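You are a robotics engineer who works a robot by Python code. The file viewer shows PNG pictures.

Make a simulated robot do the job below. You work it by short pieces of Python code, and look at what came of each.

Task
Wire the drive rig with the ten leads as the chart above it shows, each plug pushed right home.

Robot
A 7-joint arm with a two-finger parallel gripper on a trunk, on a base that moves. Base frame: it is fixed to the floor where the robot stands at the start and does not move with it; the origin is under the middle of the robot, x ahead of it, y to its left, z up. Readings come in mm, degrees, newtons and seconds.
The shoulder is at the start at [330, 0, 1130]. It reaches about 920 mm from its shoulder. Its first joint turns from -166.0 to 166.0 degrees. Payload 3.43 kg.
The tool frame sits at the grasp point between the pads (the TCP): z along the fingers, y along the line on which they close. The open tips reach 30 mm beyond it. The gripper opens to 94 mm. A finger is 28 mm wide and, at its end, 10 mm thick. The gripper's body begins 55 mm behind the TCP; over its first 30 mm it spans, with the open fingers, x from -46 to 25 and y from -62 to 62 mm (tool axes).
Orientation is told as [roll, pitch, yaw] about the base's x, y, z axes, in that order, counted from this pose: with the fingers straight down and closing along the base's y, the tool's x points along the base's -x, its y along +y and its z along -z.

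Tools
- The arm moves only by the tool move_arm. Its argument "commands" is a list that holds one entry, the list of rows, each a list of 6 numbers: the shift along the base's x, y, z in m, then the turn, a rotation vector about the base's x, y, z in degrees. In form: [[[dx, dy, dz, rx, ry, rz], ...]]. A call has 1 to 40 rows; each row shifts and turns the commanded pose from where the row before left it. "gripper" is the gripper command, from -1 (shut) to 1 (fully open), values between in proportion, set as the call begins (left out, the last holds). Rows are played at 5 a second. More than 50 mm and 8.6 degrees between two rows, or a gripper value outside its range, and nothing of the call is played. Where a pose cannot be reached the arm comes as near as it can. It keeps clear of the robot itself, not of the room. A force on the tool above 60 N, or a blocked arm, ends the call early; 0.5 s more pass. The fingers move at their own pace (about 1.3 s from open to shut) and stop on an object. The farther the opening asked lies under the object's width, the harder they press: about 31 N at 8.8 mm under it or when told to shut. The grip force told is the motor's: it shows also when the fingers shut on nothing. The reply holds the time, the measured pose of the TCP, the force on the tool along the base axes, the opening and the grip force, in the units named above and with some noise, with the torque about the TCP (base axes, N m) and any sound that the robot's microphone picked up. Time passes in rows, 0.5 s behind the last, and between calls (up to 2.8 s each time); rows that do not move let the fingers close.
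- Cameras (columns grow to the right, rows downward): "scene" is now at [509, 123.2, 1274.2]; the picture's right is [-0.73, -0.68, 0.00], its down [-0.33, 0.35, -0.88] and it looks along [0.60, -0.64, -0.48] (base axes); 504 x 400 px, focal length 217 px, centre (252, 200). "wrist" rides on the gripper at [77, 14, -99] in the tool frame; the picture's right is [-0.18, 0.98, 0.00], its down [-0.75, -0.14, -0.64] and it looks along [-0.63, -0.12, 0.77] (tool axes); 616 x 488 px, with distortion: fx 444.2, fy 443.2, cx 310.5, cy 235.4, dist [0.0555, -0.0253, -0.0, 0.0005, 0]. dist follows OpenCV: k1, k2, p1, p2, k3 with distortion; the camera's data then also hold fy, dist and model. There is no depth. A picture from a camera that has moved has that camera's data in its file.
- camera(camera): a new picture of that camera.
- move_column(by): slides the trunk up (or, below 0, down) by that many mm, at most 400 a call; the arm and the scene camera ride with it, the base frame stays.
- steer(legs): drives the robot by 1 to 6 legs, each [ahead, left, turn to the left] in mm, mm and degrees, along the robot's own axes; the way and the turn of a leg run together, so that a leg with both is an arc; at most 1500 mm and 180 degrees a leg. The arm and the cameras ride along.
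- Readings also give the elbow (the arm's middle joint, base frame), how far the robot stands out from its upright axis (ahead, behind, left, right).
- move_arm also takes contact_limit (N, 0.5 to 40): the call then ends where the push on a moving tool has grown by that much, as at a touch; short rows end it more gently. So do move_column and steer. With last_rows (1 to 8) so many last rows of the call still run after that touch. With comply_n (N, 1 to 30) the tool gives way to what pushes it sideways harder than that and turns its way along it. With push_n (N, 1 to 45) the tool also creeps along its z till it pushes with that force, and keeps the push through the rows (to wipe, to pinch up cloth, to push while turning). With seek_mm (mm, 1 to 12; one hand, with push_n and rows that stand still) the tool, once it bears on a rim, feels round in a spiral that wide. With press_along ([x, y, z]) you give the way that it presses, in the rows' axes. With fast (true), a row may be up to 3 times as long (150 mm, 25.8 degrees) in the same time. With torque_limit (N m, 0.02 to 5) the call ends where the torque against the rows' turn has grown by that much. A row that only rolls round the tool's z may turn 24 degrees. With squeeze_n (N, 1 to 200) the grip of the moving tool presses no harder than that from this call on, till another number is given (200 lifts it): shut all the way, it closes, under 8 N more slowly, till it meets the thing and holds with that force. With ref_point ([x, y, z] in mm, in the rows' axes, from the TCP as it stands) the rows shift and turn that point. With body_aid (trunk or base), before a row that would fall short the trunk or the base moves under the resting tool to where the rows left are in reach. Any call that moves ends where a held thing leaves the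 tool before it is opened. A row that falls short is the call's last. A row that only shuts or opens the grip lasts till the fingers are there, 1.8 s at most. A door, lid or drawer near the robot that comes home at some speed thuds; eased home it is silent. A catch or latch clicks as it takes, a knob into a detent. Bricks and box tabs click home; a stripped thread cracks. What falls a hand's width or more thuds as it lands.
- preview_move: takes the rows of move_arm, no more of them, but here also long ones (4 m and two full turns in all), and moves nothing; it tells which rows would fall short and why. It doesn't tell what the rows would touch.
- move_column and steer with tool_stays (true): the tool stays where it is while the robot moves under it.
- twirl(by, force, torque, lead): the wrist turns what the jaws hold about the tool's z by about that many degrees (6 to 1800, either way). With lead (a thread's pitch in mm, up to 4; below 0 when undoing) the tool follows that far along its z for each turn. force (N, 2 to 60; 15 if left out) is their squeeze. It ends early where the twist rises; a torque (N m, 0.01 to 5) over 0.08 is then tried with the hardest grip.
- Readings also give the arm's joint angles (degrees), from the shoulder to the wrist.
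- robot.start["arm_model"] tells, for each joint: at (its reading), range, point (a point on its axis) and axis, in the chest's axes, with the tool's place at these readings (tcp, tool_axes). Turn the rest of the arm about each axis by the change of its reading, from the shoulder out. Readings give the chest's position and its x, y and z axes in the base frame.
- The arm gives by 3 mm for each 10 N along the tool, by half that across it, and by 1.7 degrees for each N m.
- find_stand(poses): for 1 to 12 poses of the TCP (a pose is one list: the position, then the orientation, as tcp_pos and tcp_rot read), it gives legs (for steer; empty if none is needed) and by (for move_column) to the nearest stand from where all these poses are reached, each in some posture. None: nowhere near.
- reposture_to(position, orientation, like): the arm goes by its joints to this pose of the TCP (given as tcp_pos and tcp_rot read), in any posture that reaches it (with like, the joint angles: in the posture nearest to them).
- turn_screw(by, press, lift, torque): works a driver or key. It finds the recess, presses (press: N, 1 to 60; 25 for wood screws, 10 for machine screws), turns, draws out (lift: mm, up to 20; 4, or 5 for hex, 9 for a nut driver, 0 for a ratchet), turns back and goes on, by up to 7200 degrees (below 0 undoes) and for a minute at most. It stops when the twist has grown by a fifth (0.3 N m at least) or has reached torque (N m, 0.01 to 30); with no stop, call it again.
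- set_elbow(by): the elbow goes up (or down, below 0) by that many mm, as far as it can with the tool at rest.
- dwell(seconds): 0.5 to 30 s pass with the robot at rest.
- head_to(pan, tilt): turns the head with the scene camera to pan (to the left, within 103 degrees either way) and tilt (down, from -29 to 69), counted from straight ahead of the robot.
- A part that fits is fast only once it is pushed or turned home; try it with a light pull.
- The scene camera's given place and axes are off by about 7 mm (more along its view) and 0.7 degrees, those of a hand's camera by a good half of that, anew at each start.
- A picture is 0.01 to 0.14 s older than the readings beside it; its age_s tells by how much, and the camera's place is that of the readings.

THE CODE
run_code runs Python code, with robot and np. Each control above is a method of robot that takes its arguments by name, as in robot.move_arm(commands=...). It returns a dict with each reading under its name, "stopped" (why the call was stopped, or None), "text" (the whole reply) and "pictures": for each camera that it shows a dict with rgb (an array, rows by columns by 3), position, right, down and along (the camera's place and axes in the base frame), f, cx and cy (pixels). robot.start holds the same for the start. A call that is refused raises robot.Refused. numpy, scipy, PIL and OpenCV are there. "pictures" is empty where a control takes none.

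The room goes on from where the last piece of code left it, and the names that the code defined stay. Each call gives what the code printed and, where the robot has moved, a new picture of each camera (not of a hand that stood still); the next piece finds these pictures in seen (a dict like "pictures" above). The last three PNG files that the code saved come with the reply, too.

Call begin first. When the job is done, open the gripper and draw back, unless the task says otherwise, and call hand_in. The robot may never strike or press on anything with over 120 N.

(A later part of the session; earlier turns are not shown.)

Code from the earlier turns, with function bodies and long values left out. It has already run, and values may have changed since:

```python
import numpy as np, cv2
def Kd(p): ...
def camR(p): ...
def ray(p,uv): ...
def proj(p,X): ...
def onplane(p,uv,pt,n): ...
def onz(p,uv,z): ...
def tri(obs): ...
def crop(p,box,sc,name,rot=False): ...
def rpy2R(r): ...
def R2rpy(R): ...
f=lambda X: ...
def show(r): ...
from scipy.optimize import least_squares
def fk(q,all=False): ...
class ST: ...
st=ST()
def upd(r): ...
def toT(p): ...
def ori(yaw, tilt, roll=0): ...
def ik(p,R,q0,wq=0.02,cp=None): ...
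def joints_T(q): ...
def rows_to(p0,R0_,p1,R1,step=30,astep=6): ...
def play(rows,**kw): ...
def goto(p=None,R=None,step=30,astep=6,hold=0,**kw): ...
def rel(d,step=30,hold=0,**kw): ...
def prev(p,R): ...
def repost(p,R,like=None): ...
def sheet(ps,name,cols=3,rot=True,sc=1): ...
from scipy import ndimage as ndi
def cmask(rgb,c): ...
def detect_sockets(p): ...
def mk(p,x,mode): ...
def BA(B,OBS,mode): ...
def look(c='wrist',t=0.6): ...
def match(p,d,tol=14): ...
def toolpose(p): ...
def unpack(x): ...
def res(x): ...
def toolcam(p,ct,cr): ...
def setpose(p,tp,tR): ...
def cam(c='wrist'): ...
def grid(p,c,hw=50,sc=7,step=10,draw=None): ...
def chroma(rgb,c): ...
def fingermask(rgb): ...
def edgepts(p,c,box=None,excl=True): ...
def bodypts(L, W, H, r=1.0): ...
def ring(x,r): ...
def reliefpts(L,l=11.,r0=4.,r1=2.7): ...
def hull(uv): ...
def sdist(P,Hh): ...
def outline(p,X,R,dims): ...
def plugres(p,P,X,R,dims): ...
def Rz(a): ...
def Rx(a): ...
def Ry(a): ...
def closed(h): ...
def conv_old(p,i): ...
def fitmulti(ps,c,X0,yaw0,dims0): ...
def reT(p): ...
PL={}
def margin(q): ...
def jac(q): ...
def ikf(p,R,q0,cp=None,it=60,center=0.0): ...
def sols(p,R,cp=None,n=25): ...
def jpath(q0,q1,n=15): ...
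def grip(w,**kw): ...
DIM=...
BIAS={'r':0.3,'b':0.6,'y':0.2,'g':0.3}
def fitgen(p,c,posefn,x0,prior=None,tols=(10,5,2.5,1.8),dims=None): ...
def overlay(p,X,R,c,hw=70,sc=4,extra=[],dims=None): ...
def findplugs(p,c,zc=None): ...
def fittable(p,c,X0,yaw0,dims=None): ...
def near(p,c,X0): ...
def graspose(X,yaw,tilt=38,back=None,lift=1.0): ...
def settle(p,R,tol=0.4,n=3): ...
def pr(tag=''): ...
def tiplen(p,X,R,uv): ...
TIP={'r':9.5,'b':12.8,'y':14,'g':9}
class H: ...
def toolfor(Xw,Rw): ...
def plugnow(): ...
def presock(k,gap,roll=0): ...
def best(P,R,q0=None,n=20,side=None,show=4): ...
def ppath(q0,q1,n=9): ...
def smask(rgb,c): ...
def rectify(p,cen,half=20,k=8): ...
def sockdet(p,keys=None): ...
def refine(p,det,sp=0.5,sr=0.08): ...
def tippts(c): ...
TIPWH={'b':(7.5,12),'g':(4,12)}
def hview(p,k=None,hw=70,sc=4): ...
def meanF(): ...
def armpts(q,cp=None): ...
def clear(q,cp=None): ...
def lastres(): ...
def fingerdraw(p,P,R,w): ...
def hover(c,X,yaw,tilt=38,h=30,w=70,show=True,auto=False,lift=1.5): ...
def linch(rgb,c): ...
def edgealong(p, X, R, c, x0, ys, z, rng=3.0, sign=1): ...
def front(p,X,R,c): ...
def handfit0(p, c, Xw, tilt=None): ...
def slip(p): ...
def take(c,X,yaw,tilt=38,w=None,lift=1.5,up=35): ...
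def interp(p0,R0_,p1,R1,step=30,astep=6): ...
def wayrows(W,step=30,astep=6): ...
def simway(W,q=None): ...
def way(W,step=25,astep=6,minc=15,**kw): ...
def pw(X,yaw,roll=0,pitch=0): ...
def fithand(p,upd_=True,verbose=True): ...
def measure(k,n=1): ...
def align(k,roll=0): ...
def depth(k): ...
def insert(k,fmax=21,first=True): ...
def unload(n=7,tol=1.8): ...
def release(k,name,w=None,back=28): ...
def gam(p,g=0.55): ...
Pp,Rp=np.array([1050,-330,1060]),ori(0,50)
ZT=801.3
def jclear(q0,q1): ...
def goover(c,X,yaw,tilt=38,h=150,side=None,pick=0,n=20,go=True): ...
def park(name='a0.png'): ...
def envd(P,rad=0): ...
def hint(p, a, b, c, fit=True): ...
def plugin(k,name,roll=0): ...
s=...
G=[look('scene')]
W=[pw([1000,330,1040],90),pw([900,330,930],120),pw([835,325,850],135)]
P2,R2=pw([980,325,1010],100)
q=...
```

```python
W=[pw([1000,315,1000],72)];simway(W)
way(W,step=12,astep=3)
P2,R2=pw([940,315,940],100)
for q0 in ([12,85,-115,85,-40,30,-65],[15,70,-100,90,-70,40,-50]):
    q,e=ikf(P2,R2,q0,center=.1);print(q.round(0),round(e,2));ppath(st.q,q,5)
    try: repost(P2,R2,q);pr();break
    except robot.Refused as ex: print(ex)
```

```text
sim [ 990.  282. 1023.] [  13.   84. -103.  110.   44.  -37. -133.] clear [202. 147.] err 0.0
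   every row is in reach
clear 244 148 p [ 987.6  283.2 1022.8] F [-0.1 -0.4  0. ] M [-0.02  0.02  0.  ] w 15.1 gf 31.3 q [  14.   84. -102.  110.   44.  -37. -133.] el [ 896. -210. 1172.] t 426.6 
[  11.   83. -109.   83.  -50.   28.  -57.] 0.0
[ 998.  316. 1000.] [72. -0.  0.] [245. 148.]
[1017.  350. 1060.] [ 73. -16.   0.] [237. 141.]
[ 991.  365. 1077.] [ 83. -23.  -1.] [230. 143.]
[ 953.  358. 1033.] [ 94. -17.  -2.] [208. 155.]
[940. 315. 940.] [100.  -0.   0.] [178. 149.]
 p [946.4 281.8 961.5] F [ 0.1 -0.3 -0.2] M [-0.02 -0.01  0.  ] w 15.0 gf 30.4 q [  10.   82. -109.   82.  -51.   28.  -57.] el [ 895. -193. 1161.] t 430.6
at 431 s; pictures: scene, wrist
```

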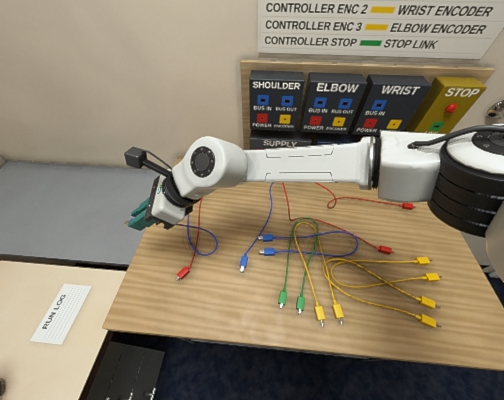

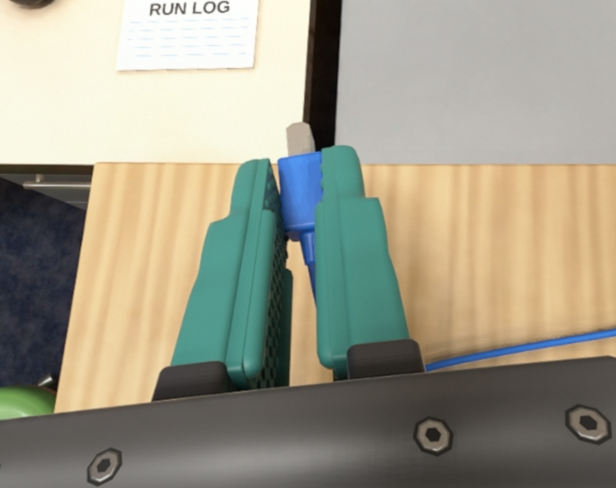

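```python
W=[pw([860,325,900],135),pw([810,330,835],150)];simway(W)
way(W,step=12,astep=3)
s=look('scene');crop(s,(60,120,400,380),3,'a0.png')
```

```text
sim [885. 301. 923.] [  -1.   73. -103.   64.  -43.   60.  -91.] clear [142. 101.] err 0.0
  sim [840. 313. 858.] [ -11.   68. -105.   52.  -42.   69. -106.] clear [77. 54.] err 0.0
   every row is in reach
clear 143 102 p [882.9 299.6 924.1] F [ 0.1 -0.5 -0.4] M [-0.02 -0.02  0.01] w 15.0 gf 30.7 q [  -1.   73. -103.   65.  -44.   60.  -91.] el [ 883. -118. 1108.] t 433.4 
clear 78 54 p [840.7 311.4 857.7] F [-0.2 -0.2 -0.8] M [-0.04  0.02  0.02] w 15.1 gf 31.1 q [ -11.   68. -104.   51.  -43.   70. -105.] el [ 859.  -63. 1075.] t 435.2
at 436 s; pictures: scene, wrist, a0.png
```

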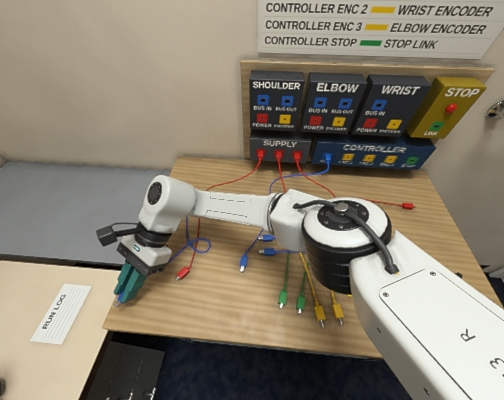

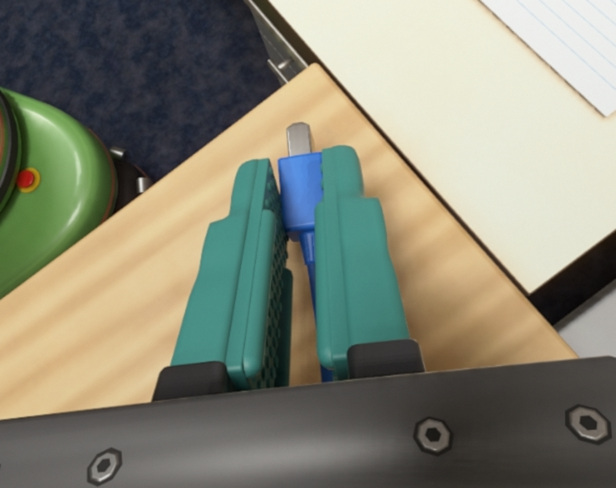

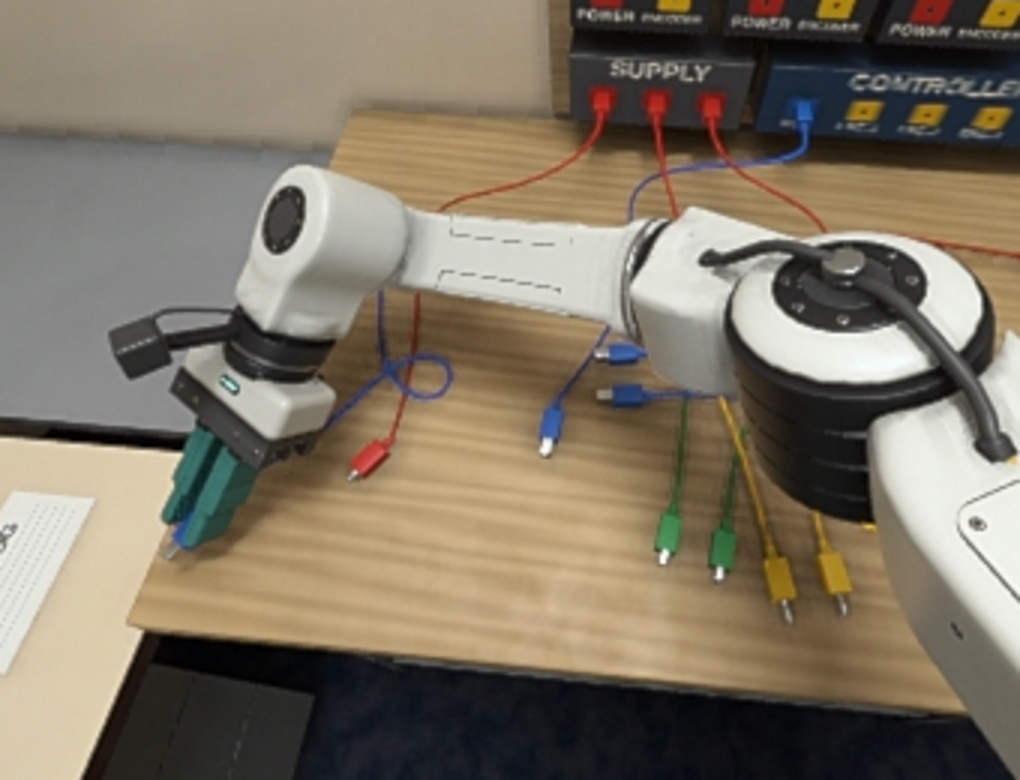

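```python
def setdown(X,yaw,w=None):
    zc=ZT+DIM[H.c][2]/2
    way([pw([X[0],X[1],zc+7],yaw)],step=10,astep=3,hold=1)
    rel([0,0,-10],step=1.2,contact_limit=3);pr('down')
    rel([0,0,0.5])
    grip(DIM[H.c][1]+14 if w is None else w);p=look()
    rel([0,0,25],step=8);rel([0,0,75],step=25);return p
p=setdown([822,318],148);p2=look();pr()
sheet([p,p2],'a1.png',2,False)
way([(np.array([930,230,1010]),ori(110,38))])
S=best(Pp,Rp,side=1);print(jclear(st.q,S[0]));print(jpath(st.q,S[0],7).round(0))
```

```text
clear 58 34 p [850.6 300.3 837.9] F [ 0.7 -0.3 -0.1] M [0.   0.   0.01] w 15.1 gf 31.2 q [  -9.   66. -104.   50.  -44.   69. -107.] el [ 855.  -75. 1064.] t 436.9 
down p [852.4 300.1 830.9] F [-0.6 -0.9  1.3] M [0.02 0.05 0.03] w 15.0 gf 31.0 q [ -10.   66. -104.   49.  -43.   69. -108.] el [ 853.  -71. 1062.] t 439.2 STOP:stopped in row 9: the force on the tool changed by as much as was asked; the commanded pos
 p [851.9 301.2 931.9] F [ 0.   0.5 -0.5] M [ 0.01 -0.01  0.02] w 29.0 gf 0.0 q [  -5.   74. -101.   62.  -44.   70.  -96.] el [ 880.  -96. 1111.] t 443.7 
clear 168 190 p [ 930.1  228.5 1011.2] F [ 0.8 -0.5 -0.5] M [-0.01 -0.04 -0.02] w 29.0 gf 0.1 q [  18.   83. -103.   88.  -51.   42.  -63.] el [ 895. -240. 1170.] t 445.5 
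[  78.   88.  -85.  109. -113.   61.   36.] 118 [270. 185.]
[  78.   92.  -88.  109. -111.   58.   38.] 118 [269. 185.]
[  80.   87.  -95.  129.   51.  -63. -122.] 199 [279. 185.]
[  80.   85.  -94.  129.   51.  -66. -123.] 200 [279. 185.]
(np.float64(142.80357257365637), np.float64(132.96630581325596), np.float64(154.39317911409512), np.float64(982.5899787648237), np.float64(1086.234079824768), np.float64(1025.5275494800392))
[[ 930.  228. 1011.  168.  190.]
 [ 974.  151. 1014.  147.  201.]
 [1011.   67. 1016.  145.  174.]
 [1039.  -24. 1020.  154.  147.]
 [1057. -122. 1028.  181.  133.]
 [1062. -225. 1040.  218.  144.]
 [1050. -330. 1060.  270.  185.]]
at 446 s; pictures: scene, wrist, a1.png
```

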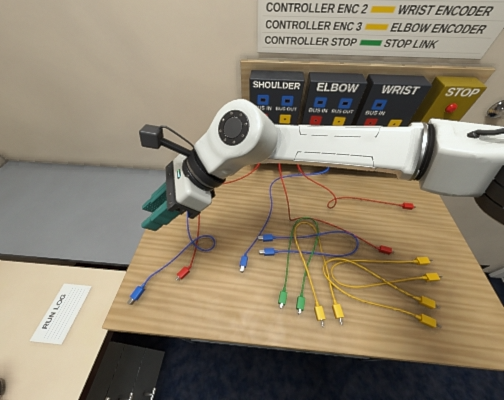

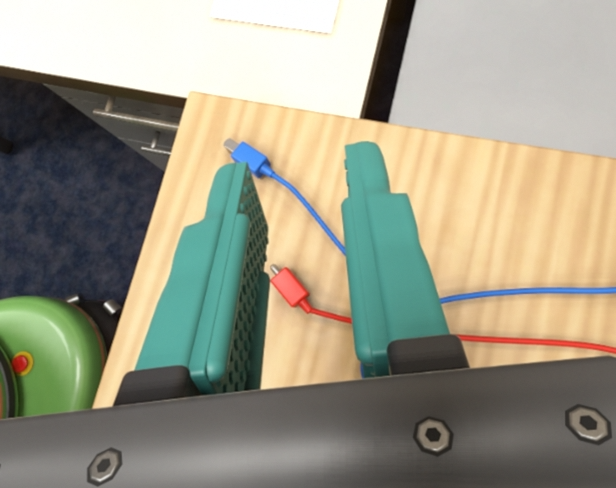

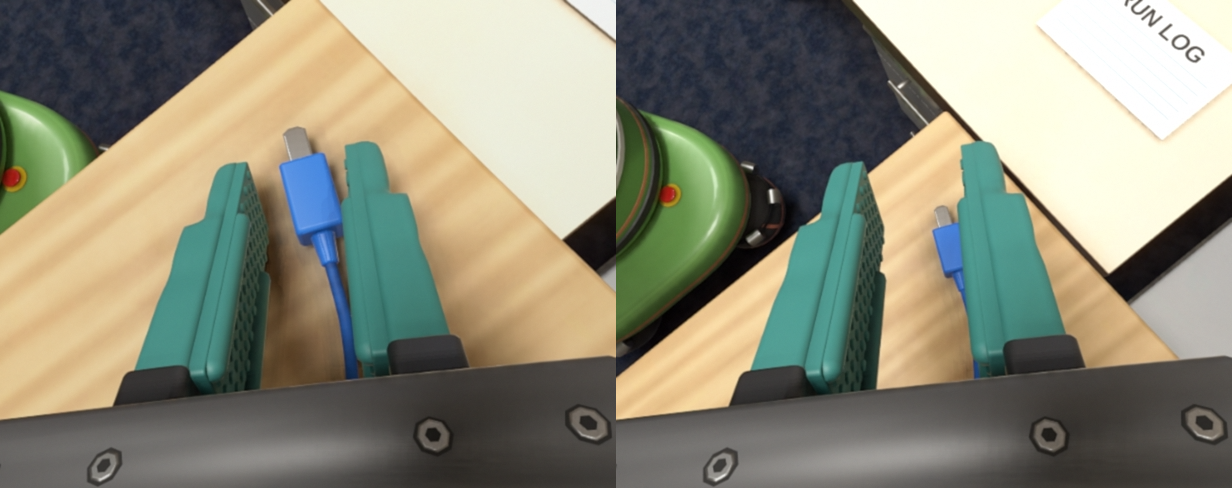

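```python
X,yaw=PL['Ga']
if goover('g',X,yaw,38,h=110,side=1):
    p=look();print(findplugs(p,'g'));crop(p,(0,0,616,488),2,'a0.png')
```

```text
[  28.   73. -117.   70.  -55.   90. -131.] 118 [61. 28.]
[  28.   72. -116.   70.  -57.   91. -131.] 123 [61. 28.]
[  28.   76. -110.   91.  126.  -87.   69.] 154 [89. 28.]
[  30.   50.  -82.   68.  -89.  115. -124.] 297 [58. 28.]
hover q [  31.   82. -112.   82.  -50.   94. -123.] 0.0 path [124. 138. 109. 910. 918. 983.]
not moved
at 446 s; pictures: none, as the robot has not moved
```

```python
if goover('g',X,yaw,38,h=130,side=1):
    p=look();print(findplugs(p,'g'));crop(p,(0,0,616,488),2,'a0.png')
```

```text
[  28.   72. -117.   70.  -55.   90. -131.] 118 [61. 28.]
[  28.   72. -116.   70.  -57.   91. -131.] 123 [61. 28.]
[  28.   77. -110.   91.  126.  -86.   69.] 154 [89. 28.]
hover q [  32.   83. -111.   84.  -49.   94. -121.] 0.0 path [123. 157. 125. 926. 918. 983.]
 p [884.1 -23.8 961. ] F [0.  0.2 0.3] M [-0.03 -0.04 -0.03] w 29.0 gf 0.1 q [  32.   84. -111.   84.  -48.   94. -122.] el [ 864. -321. 1168.] t 447.4 
[(array([668.06, -48.23, 808.8 ]), np.float64(105.61415548295376), [np.int64(5), np.int64(0)]), (array([683.16, -29.98, 808.8 ]), np.float64(114.86885150703203), [np.int64(5), np.int64(4)]), (array([ 668.01, -101.59,  808.8 ]), np.float64(-105.91386306450906), [np.int64(0), np.int64(5)]), (array([722.37, -78.46, 808.8 ]), np.float64(78.09945965319818), [np.int64(5), np.int64(5)]), (array([840.43,  -1.7 , 808.8 ]), np.float64(120.2680786749778), [np.int64(0), np.int64(0)]), (array([831.68, -48.47, 808.8 ]), np.float64(160.77861163967802), [np.int64(0), np.int64(0)])]
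at 449 s; pictures: scene, wrist, a0.png
```

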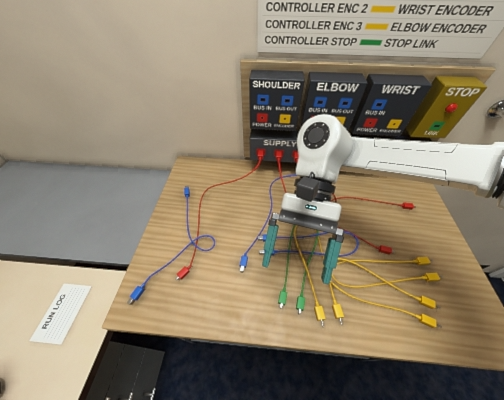

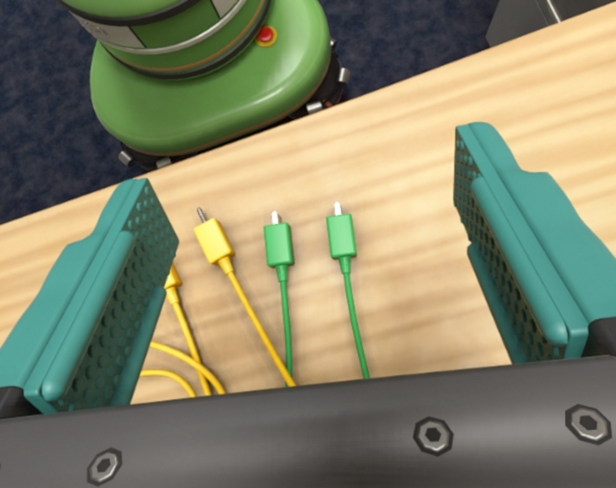

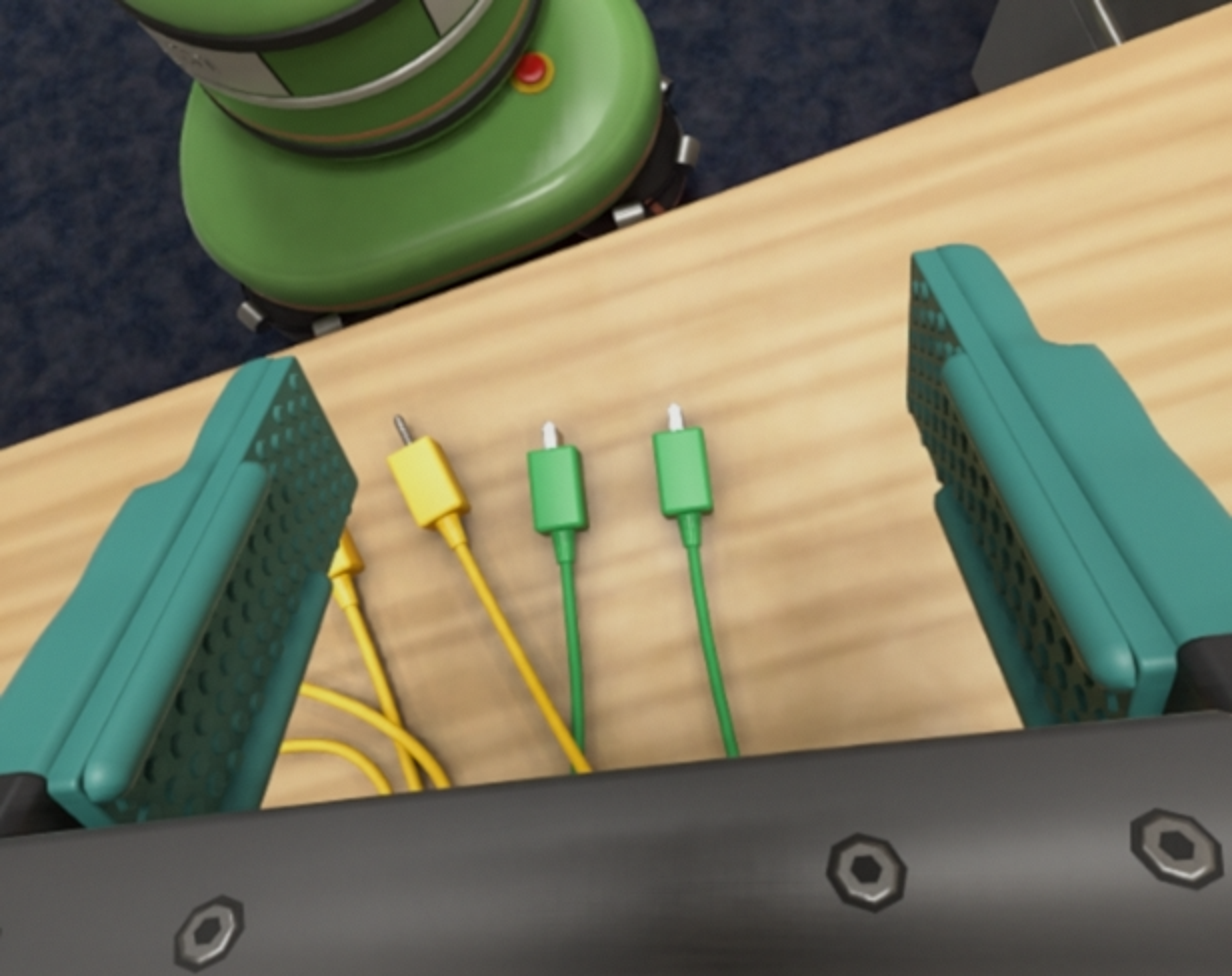

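```python
print(p['rgb'][235,341],p['rgb'][245,278],p['rgb'][240,214],p['rgb'][160,475],p['rgb'][300,100],p['rgb'][200,400],p['rgb'][350,500],p['rgb'][230,150])
Xg,yg=hint(p,(343,257),(339,215),'g',False);Xy,yy_=hint(p,(221,258),(205,222),'y',False)
Gv=[p]
for P,R in [(np.array([865,-55,865]),ori(172,38)),(np.array([865,-100,880]),ori(120,25)),(np.array([850,-90,880]),ori(90,20))]:
    if way([(P,R)],minc=25): Gv.append(look())
sheet(Gv[1:],'a0.png',3,False)
```

```text
[131 204 143] [121 199 133] [229 224 129] [ 74 135 126] [ 62 119 108] [221 197 152] [208 178 135] [50 82 72]
hint [840.6 -10.4 808.8] 166.8 26.4
hint [815.  -93.9 806.8] -171.6 26.6
clear 94 61 p [864.  -53.9 863.8] F [ 0.5  0.2 -0.6] M [-0.01  0.03  0.06] w 93.8 gf 0.1 q [  33.   76. -118.   80.  -56.   91. -130.] el [ 849. -326. 1121.] t 450.6 
clear 56 60 p [ 865.4 -101.   881. ] F [-0.1  0.3  0.2] M [-0.02 -0.02  0.01] w 93.8 gf 0.2 q [  65.   68. -119.   92.  -45.   72. -110.] el [ 706. -454. 1068.] t 453.3 
clear 40 54 p [850.6 -90.  880.5] F [ 0.1 -0.3 -0.9] M [-0.02  0.02 -0.02] w 93.8 gf 0.1 q [  86.   61. -126.  108.  -50.   47.  -99.] el [ 589. -475. 1026.] t 455.6
at 456 s; pictures: scene, wrist, a0.png
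```

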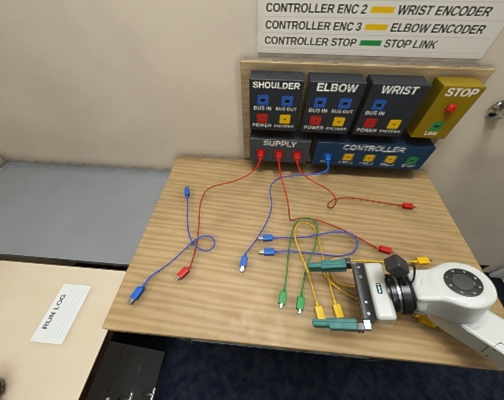

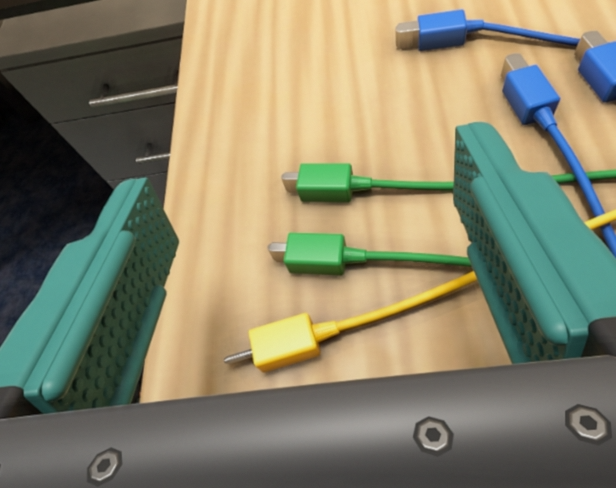

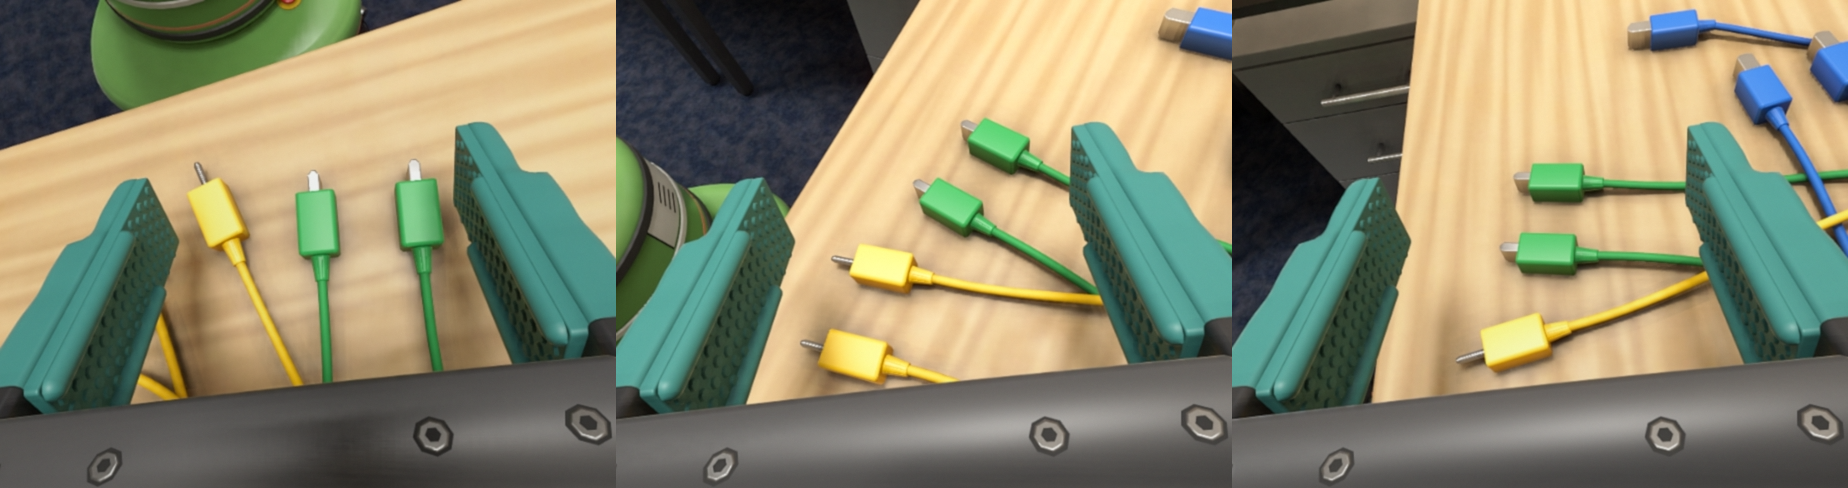

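```python
way([(np.array([870,-50,930]),ori(140,38))])
def chroma(rgb,c):
    a=cv2.GaussianBlur(rgb.astype(np.float32),(0,0),0.6)+4;R,G,Bl=a[...,0],a[...,1],a[...,2]
    if c=='b': return np.minimum((Bl-R)/(Bl+R)/0.12,(Bl-G)/(Bl+G)/0.05)
    if c=='r': return (R-G)/(R+G)/0.27
    if c=='y': return np.minimum(((G-Bl)-1.2*abs(R-G))/G/0.23,(R-Bl)/(R+Bl)/0.15)
    if c=='g': return np.minimum((G-R)/(G+R)/0.10,(G-Bl)/(G+Bl)/0.12)
def fingermask(rgb):
    a=cv2.GaussianBlur(rgb.astype(np.float32),(0,0),1)+4;R,G,Bl=a[...,0],a[...,1],a[...,2]
    m=((G-R)/(G+R)>0.06)&((G-Bl)/(G+Bl)<0.115)&((G-Bl)/(G+Bl)>-0.02)
    m=ndi.binary_opening(m,iterations=3)
    yy,xx=np.mgrid[:488,:616]
    return m|(yy>417-xx*0.098-3)
def fitdims(Ps,c,X0,yaw0,d0):
    x=np.r_[X0,yaw0,d0];EP_=[edgepts(p,c) for p in Ps]
    f_=lambda p,P,x:plugres(p,P,x[:3],Rz(x[3]),list(x[4:7])+[10,3.8,2.5])-0.3
    for tol in(7,4,2):
        PP=[P[abs(f_(p,P,x))<tol] for p,P in zip(Ps,EP_)]
        s=least_squares(lambda x:np.concatenate([f_(p,P,x) for p,P in zip(Ps,PP)]),x,loss='soft_l1',f_scale=.5);x=s.x
    print(c,x,'bottom',x[2]-x[6]/2,np.sqrt(np.mean(s.fun**2)))
    return x
xg=fitdims(Gv,'g',Xg,yg,[25.5,15.5,13]);xy=fitdims(Gv,'y',Xy,yy_,[26,15.6,11])
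TIP['g']=8.5;TIP['y']=13.5
def ov2(p,x,c):
    X,R=x[:3],Rz(x[3]);return overlay(p,X,R,c,55,5,[(closed(hull(proj(p,X+tippts(c)@R.T))),'cyan')],dims=list(x[4:7])+[10,3.8,2.5])
sheet([ov2(p,xg,'g') for p in Gv[1:]]+[ov2(p,xy,'y') for p in Gv[1:]],'a0.png',3,False,1.1)
```

```text
clear 149 124 p [871.2 -51.2 926.9] F [-0.9  0.1  0. ] M [ 0.    0.02 -0.01] w 93.8 gf 0.0 q [  49.   79. -113.   95.  -50.   75. -106.] el [ 798. -408. 1137.] t 458.4 
g [839.62 -10.48 807.73 168.2   25.6   15.21  11.46] bottom 801.9991762963267 0.6470750046235004
y [ 815.4   -93.99  810.51 -170.15   25.99   15.56    6.55] bottom 807.232313601584 0.9192776561645154
at 458 s; pictures: scene, wrist, a0.png
```

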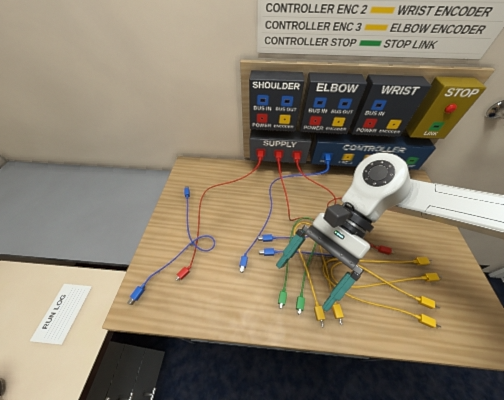

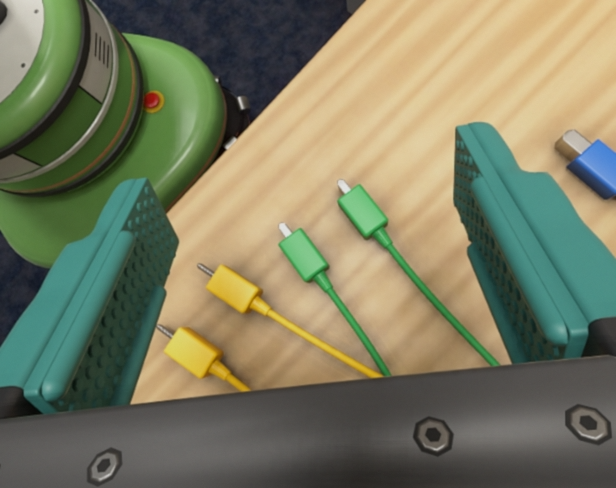

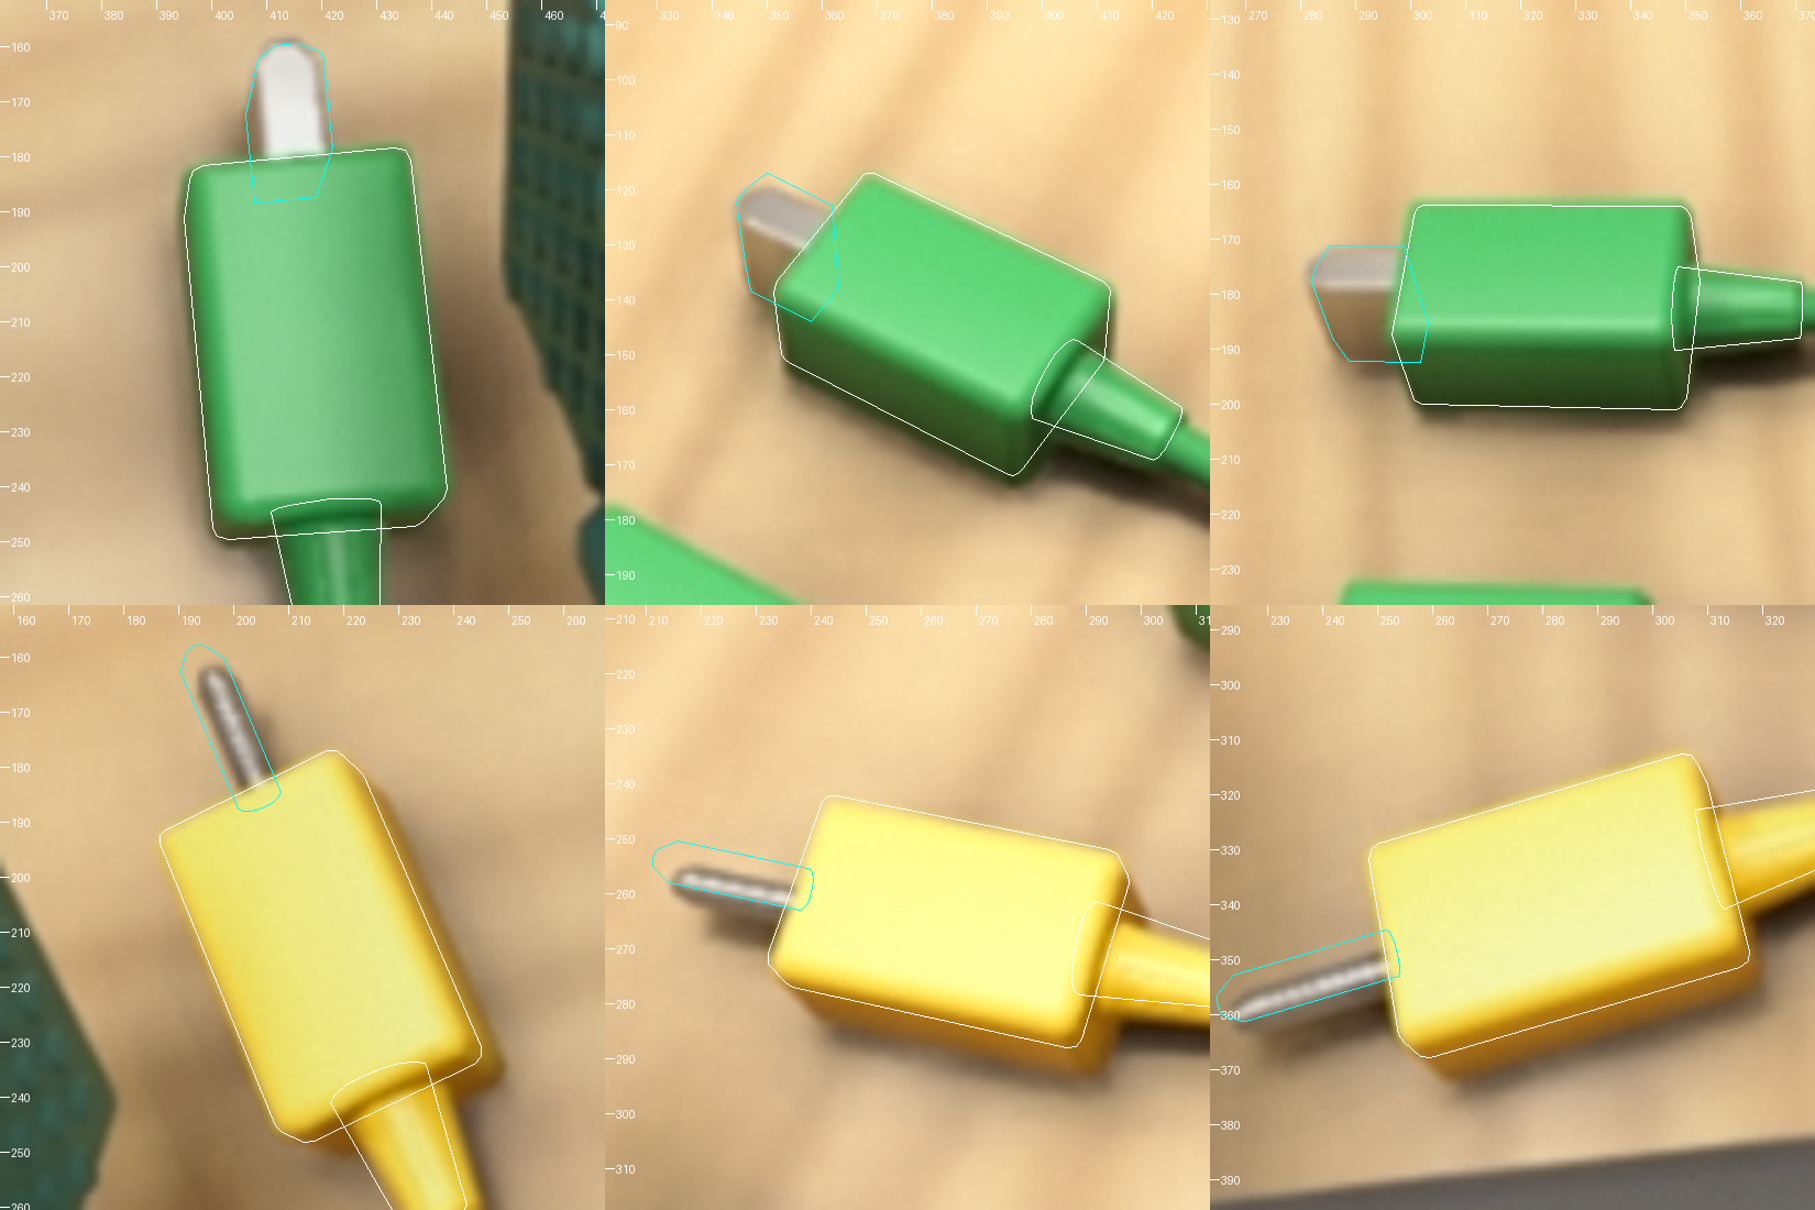

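```python
Xt_,e=tri([(Gv[1],(196.3,162.5)),(Gv[2],(215,257.5)),(Gv[3],(224.5,359.7))]);print(Xt_,e,np.linalg.norm((Xt_-xy[:3])[:2]))
Xt_,e=tri([(Gv[1],(413,159.5)),(Gv[2],(346.8,122)),(Gv[3],(282.5,176))]);print(Xt_,e,np.linalg.norm((Xt_-xg[:3])[:2]))
DIM['g'][:3]=[25.6,15.2,12.2];DIM['y'][:3]=[25.8,15.4,12.2];TIP['y']=12.5;TIP['g']=8.4;TIPWH['g']=(4.5,11.5);BIAS['y']=0.2
_ch=chroma
def chroma(rgb,c):
    if c!='y': return _ch(rgb,c)
    a=cv2.GaussianBlur(rgb.astype(np.float32),(0,0),0.6)+4;R,G,Bl=a[...,0],a[...,1],a[...,2]
    return np.minimum(np.maximum(((G-Bl)-1.2*abs(R-G))/G/0.23,(G-Bl)/(G+Bl)/0.45*(G>70)*(G>.55*R)),(R-Bl)/(R+Bl)/0.15)
X,yaw=hover('g',xg[:3],xg[3],show=False);print(clear(st.q))
take('g',X,yaw);print(clear(st.q))
```

```text
[802.37 -96.43 806.94] [0.17727874917175765, 0.6447201722547528, 0.8150079889399975] 13.265891511746103
[831.7   -8.91 812.44] [1.0337422749392877, 1.2943415807004006, 0.6339202622342232] 8.075240066977992
plug [839.5 -11.1 807.4] 168.8 0.4 250
(np.float64(89.31947106737425), np.float64(58.76385674222047))
plug [839.6 -10.7 807.4] 168.9 0.39 211
down p [875.2 -16.4 830.3] F [-0.4  0.2  0.1] M [0.   0.   0.02] w 24.8 gf 0.0 q [  28.   72. -118.   72.  -55.   89. -130.] el [ 856. -291. 1097.] t 464.8 
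shut p [875.8 -17.5 830.8] F [0.3 0.2 0.6] M [ 0.03 -0.01 -0.03] w 15.2 gf 31.2 q [  28.   72. -118.   72.  -55.   89. -130.] el [ 857. -296. 1095.] t 466.8 
in hand [ 3.95 -0.35 42.88] edge 62
slip 0.0 (np.float64(93.0606982129998), np.float64(62.34305178358204))
at 469 s; pictures: scene, wrist, a0.png
```

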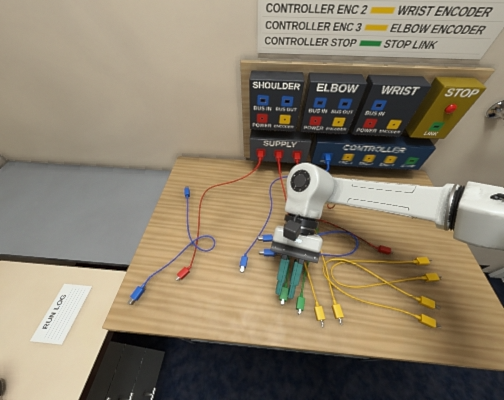

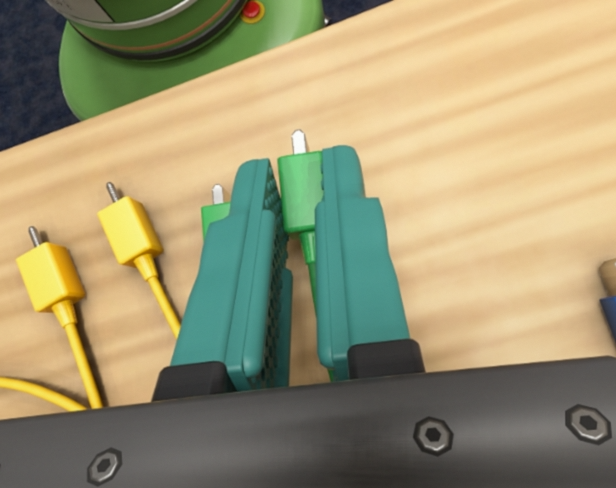

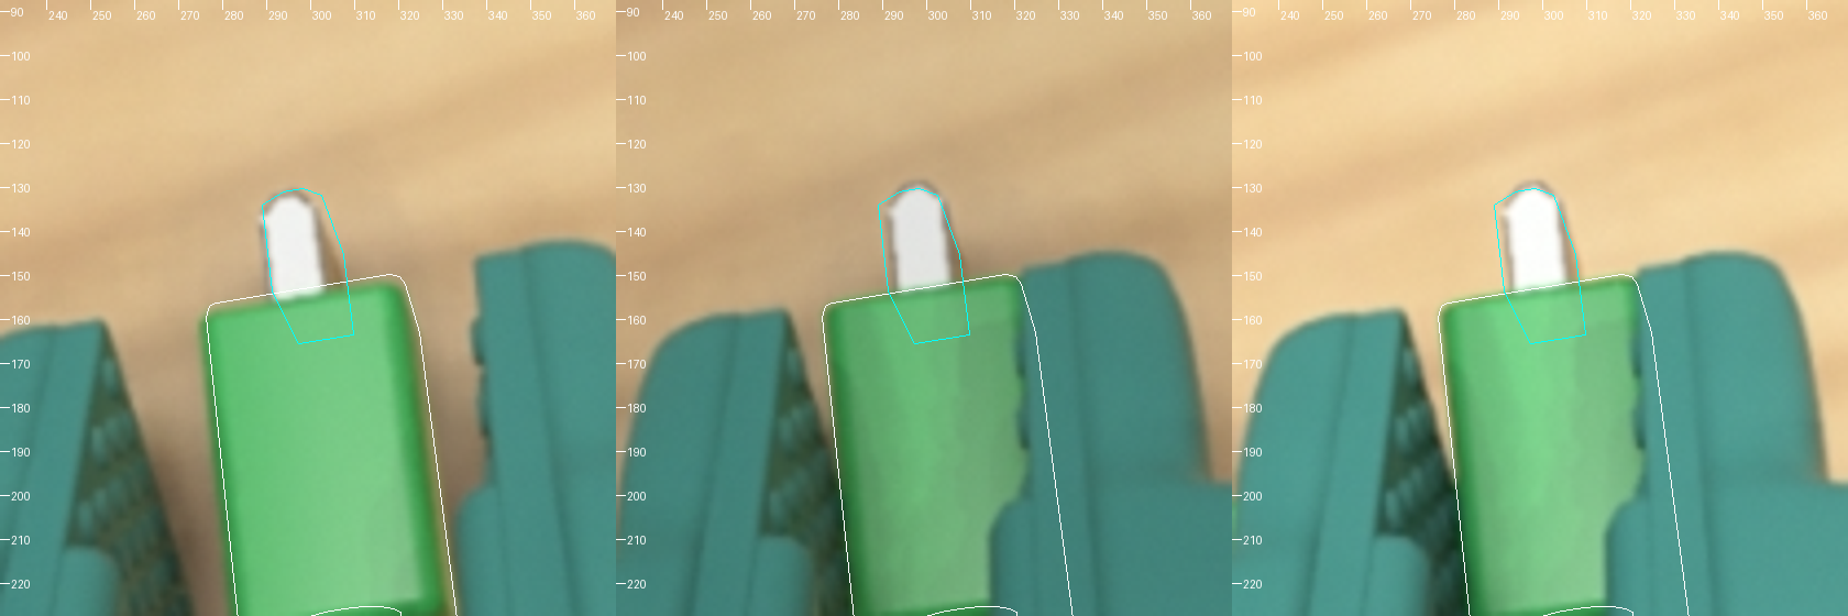

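```python
P2,R2=presock('CS',-9,90);S2=best(P2,R2,n=30,side=1,show=6)
W=[pw([900,-20,930],135),pw([1000,-100,990],90),pw([1080,-280,990],50),pw([1130,-360,980],25,45),pw([1160,-387,960],0,90),presock('CS',13,90)];simway(W)
```

```text
sim [926. -45. 953.] [  45.   80. -109.   87.  -46.   77. -105.] clear [106.  77.] err 0.0
  sim [1000. -136. 1013.] [  65.   84. -106.   96.  -43.   55.  -81.] clear [145. 157.] err 0.0
  sim [1057. -308. 1013.] [  80.   87. -108.   93.  -45.   37.  -66.] clear [180. 142.] err 0.0
  sim [1104. -390.  996.] [  74.   80. -109.   69.  -19.   52.  -46.] clear [177.  85.] err 0.0
  sim [1124. -410.  960.] [  78.   61. -102.   68.   -0.   44.  -31.] clear [52. 87.] err 0.0
  sim [1191. -410.  888.] [  51.   58. -101.   26.   13.   63.  -38.] clear [-10.  25.] err 0.0
   every row is in reach
at 469 s; pictures: scene, wrist
```

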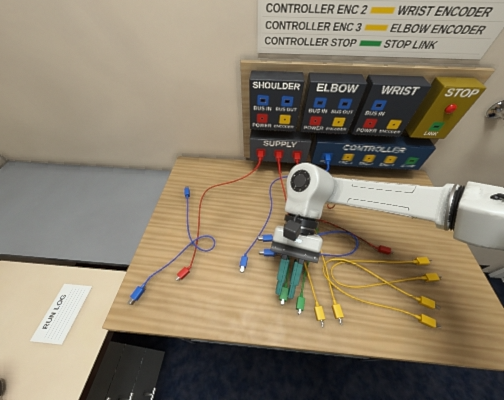

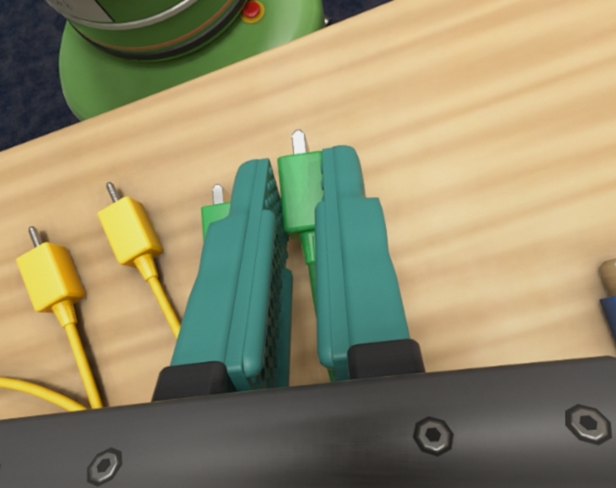

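```python
W=[pw([900,-20,930],135),pw([1000,-70,980],90),pw([1070,-100,990],45)];simway(W)
if way(W,step=18,astep=5):
    s1=look('scene')
    upd(robot.steer(legs=[[0,-250,0]]));pr();print(st.r['robot x, y, heading'],st.cp)
    s2=look('scene',1)
    sheet([s1,s2],'a0.png',2,False,1.8)
    P2,R2=presock('CS',-9,90);S2=best(P2,R2,n=30,side=1,show=6)
```

```text
sim [926. -45. 953.] [  45.   80. -109.   87.  -46.   77. -105.] clear [106.  77.] err 0.0
  sim [1000. -106. 1003.] [  62.   84. -107.   97.  -45.   51.  -79.] clear [145. 156.] err 0.0
  sim [1045. -126. 1013.] [  59.  108. -126.  112.  -53.   -1.  -30.] clear [177. 177.] err 0.0
   every row is in reach
clear 141 151 p [925.3 -43.5 955.3] F [-0.6  0.7  0. ] M [ 0.    0.   -0.05] w 15.1 gf 31.0 q [  45.   82. -110.   88.  -44.   76. -106.] el [ 817. -392. 1155.] t 470.4 
clear 168 181 p [1001.2 -108.9 1001.8] F [-0.1  0.4 -0.2] M [-0.02  0.02  0.01] w 15.1 gf 31.0 q [  62.   84. -107.   97.  -44.   51.  -79.] el [ 741. -470. 1176.] t 473.0 
clear 230 177 p [1044.8 -123.3 1012.8] F [-0.4 -0.4  0. ] M [0.01 0.04 0.  ] w 15.1 gf 31.4 q [  58.  109. -127.  112.  -50.   -3.  -33.] el [ 752. -451. 1324.] t 475.5 
 p [1047.  -377.6 1012.6] F [-0.3  0.1 -0.3] M [ 0.   -0.01  0.03] w 15.1 gf 30.8 q [  58.  109. -127.  112.  -50.   -3.  -33.] el [ 756. -702. 1322.] t 478.2 
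[44.1, -468.5, -19.5] [ 534.12 -418.3  1227.  ]
[  51.   64. -114.   80.   72.   26.  -96.] 165 [55. 25.]
[  53.   56. -105.   77.   50.   20.  -83.] 208 [33. 25.]
[ 53.  52. -82.  73. 154. -19. 166.] 537 [33. 25.]
at 479 s; pictures: scene, wrist, a0.png
```

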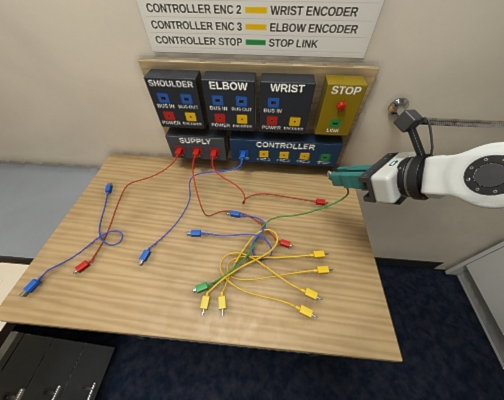

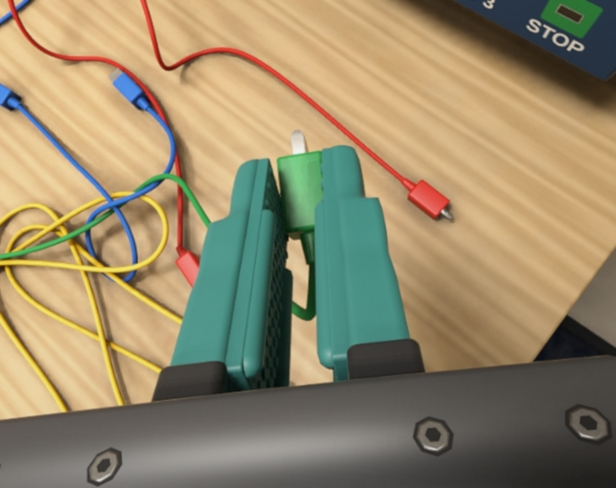

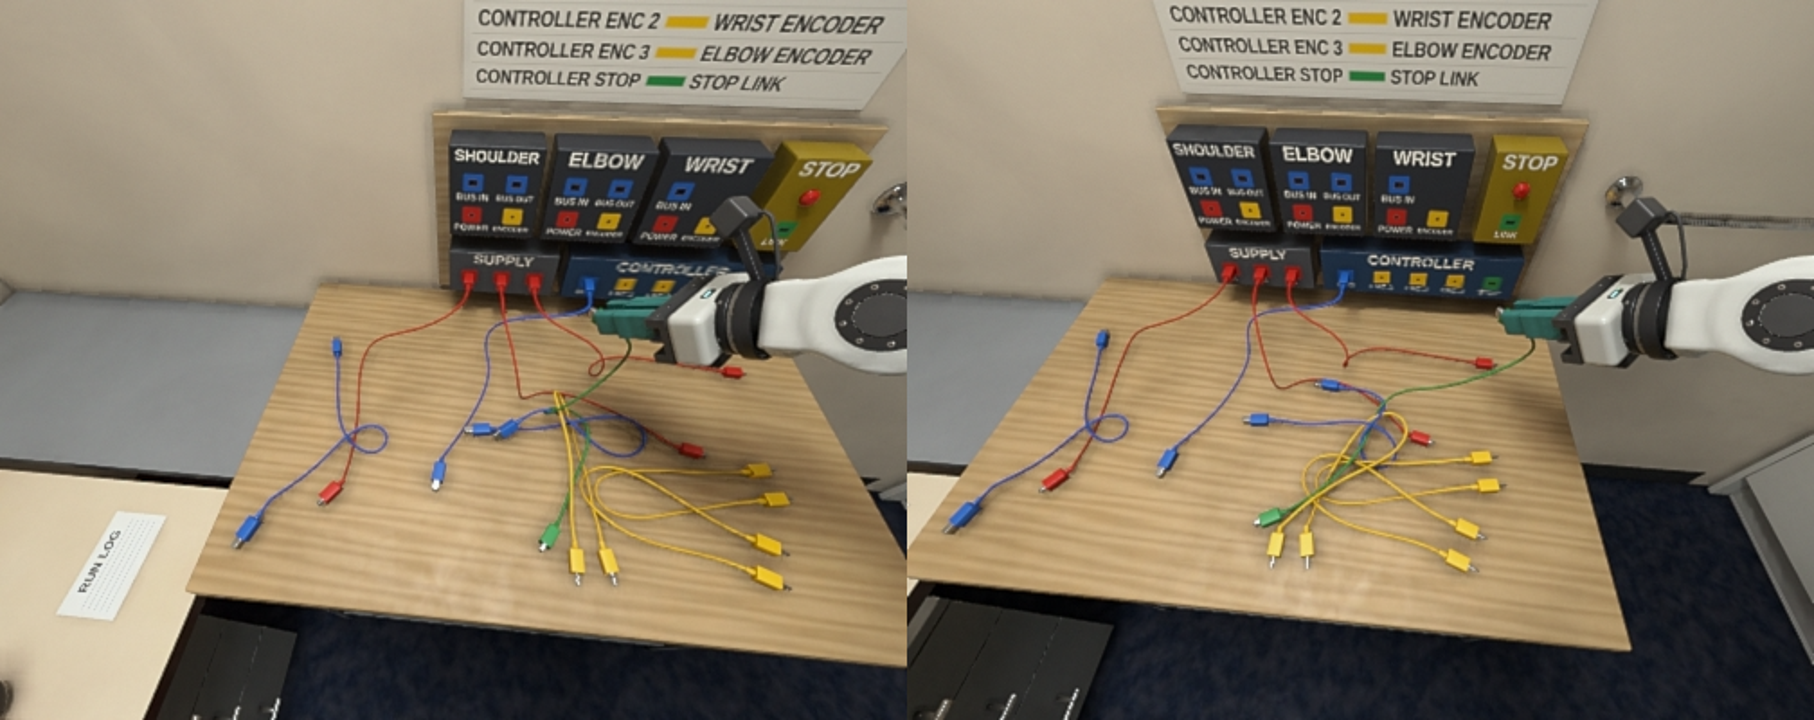

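```python
upd(robot.head_to(pan=0,tilt=60));s=look('scene');p=cam()
crop(s,(150,130,350,310),7,'a0.png');crop(p,(0,40,280,420),4,'a1.png')
```

```text
at 481 s; pictures: scene, wrist, a0.png, a1.png
```

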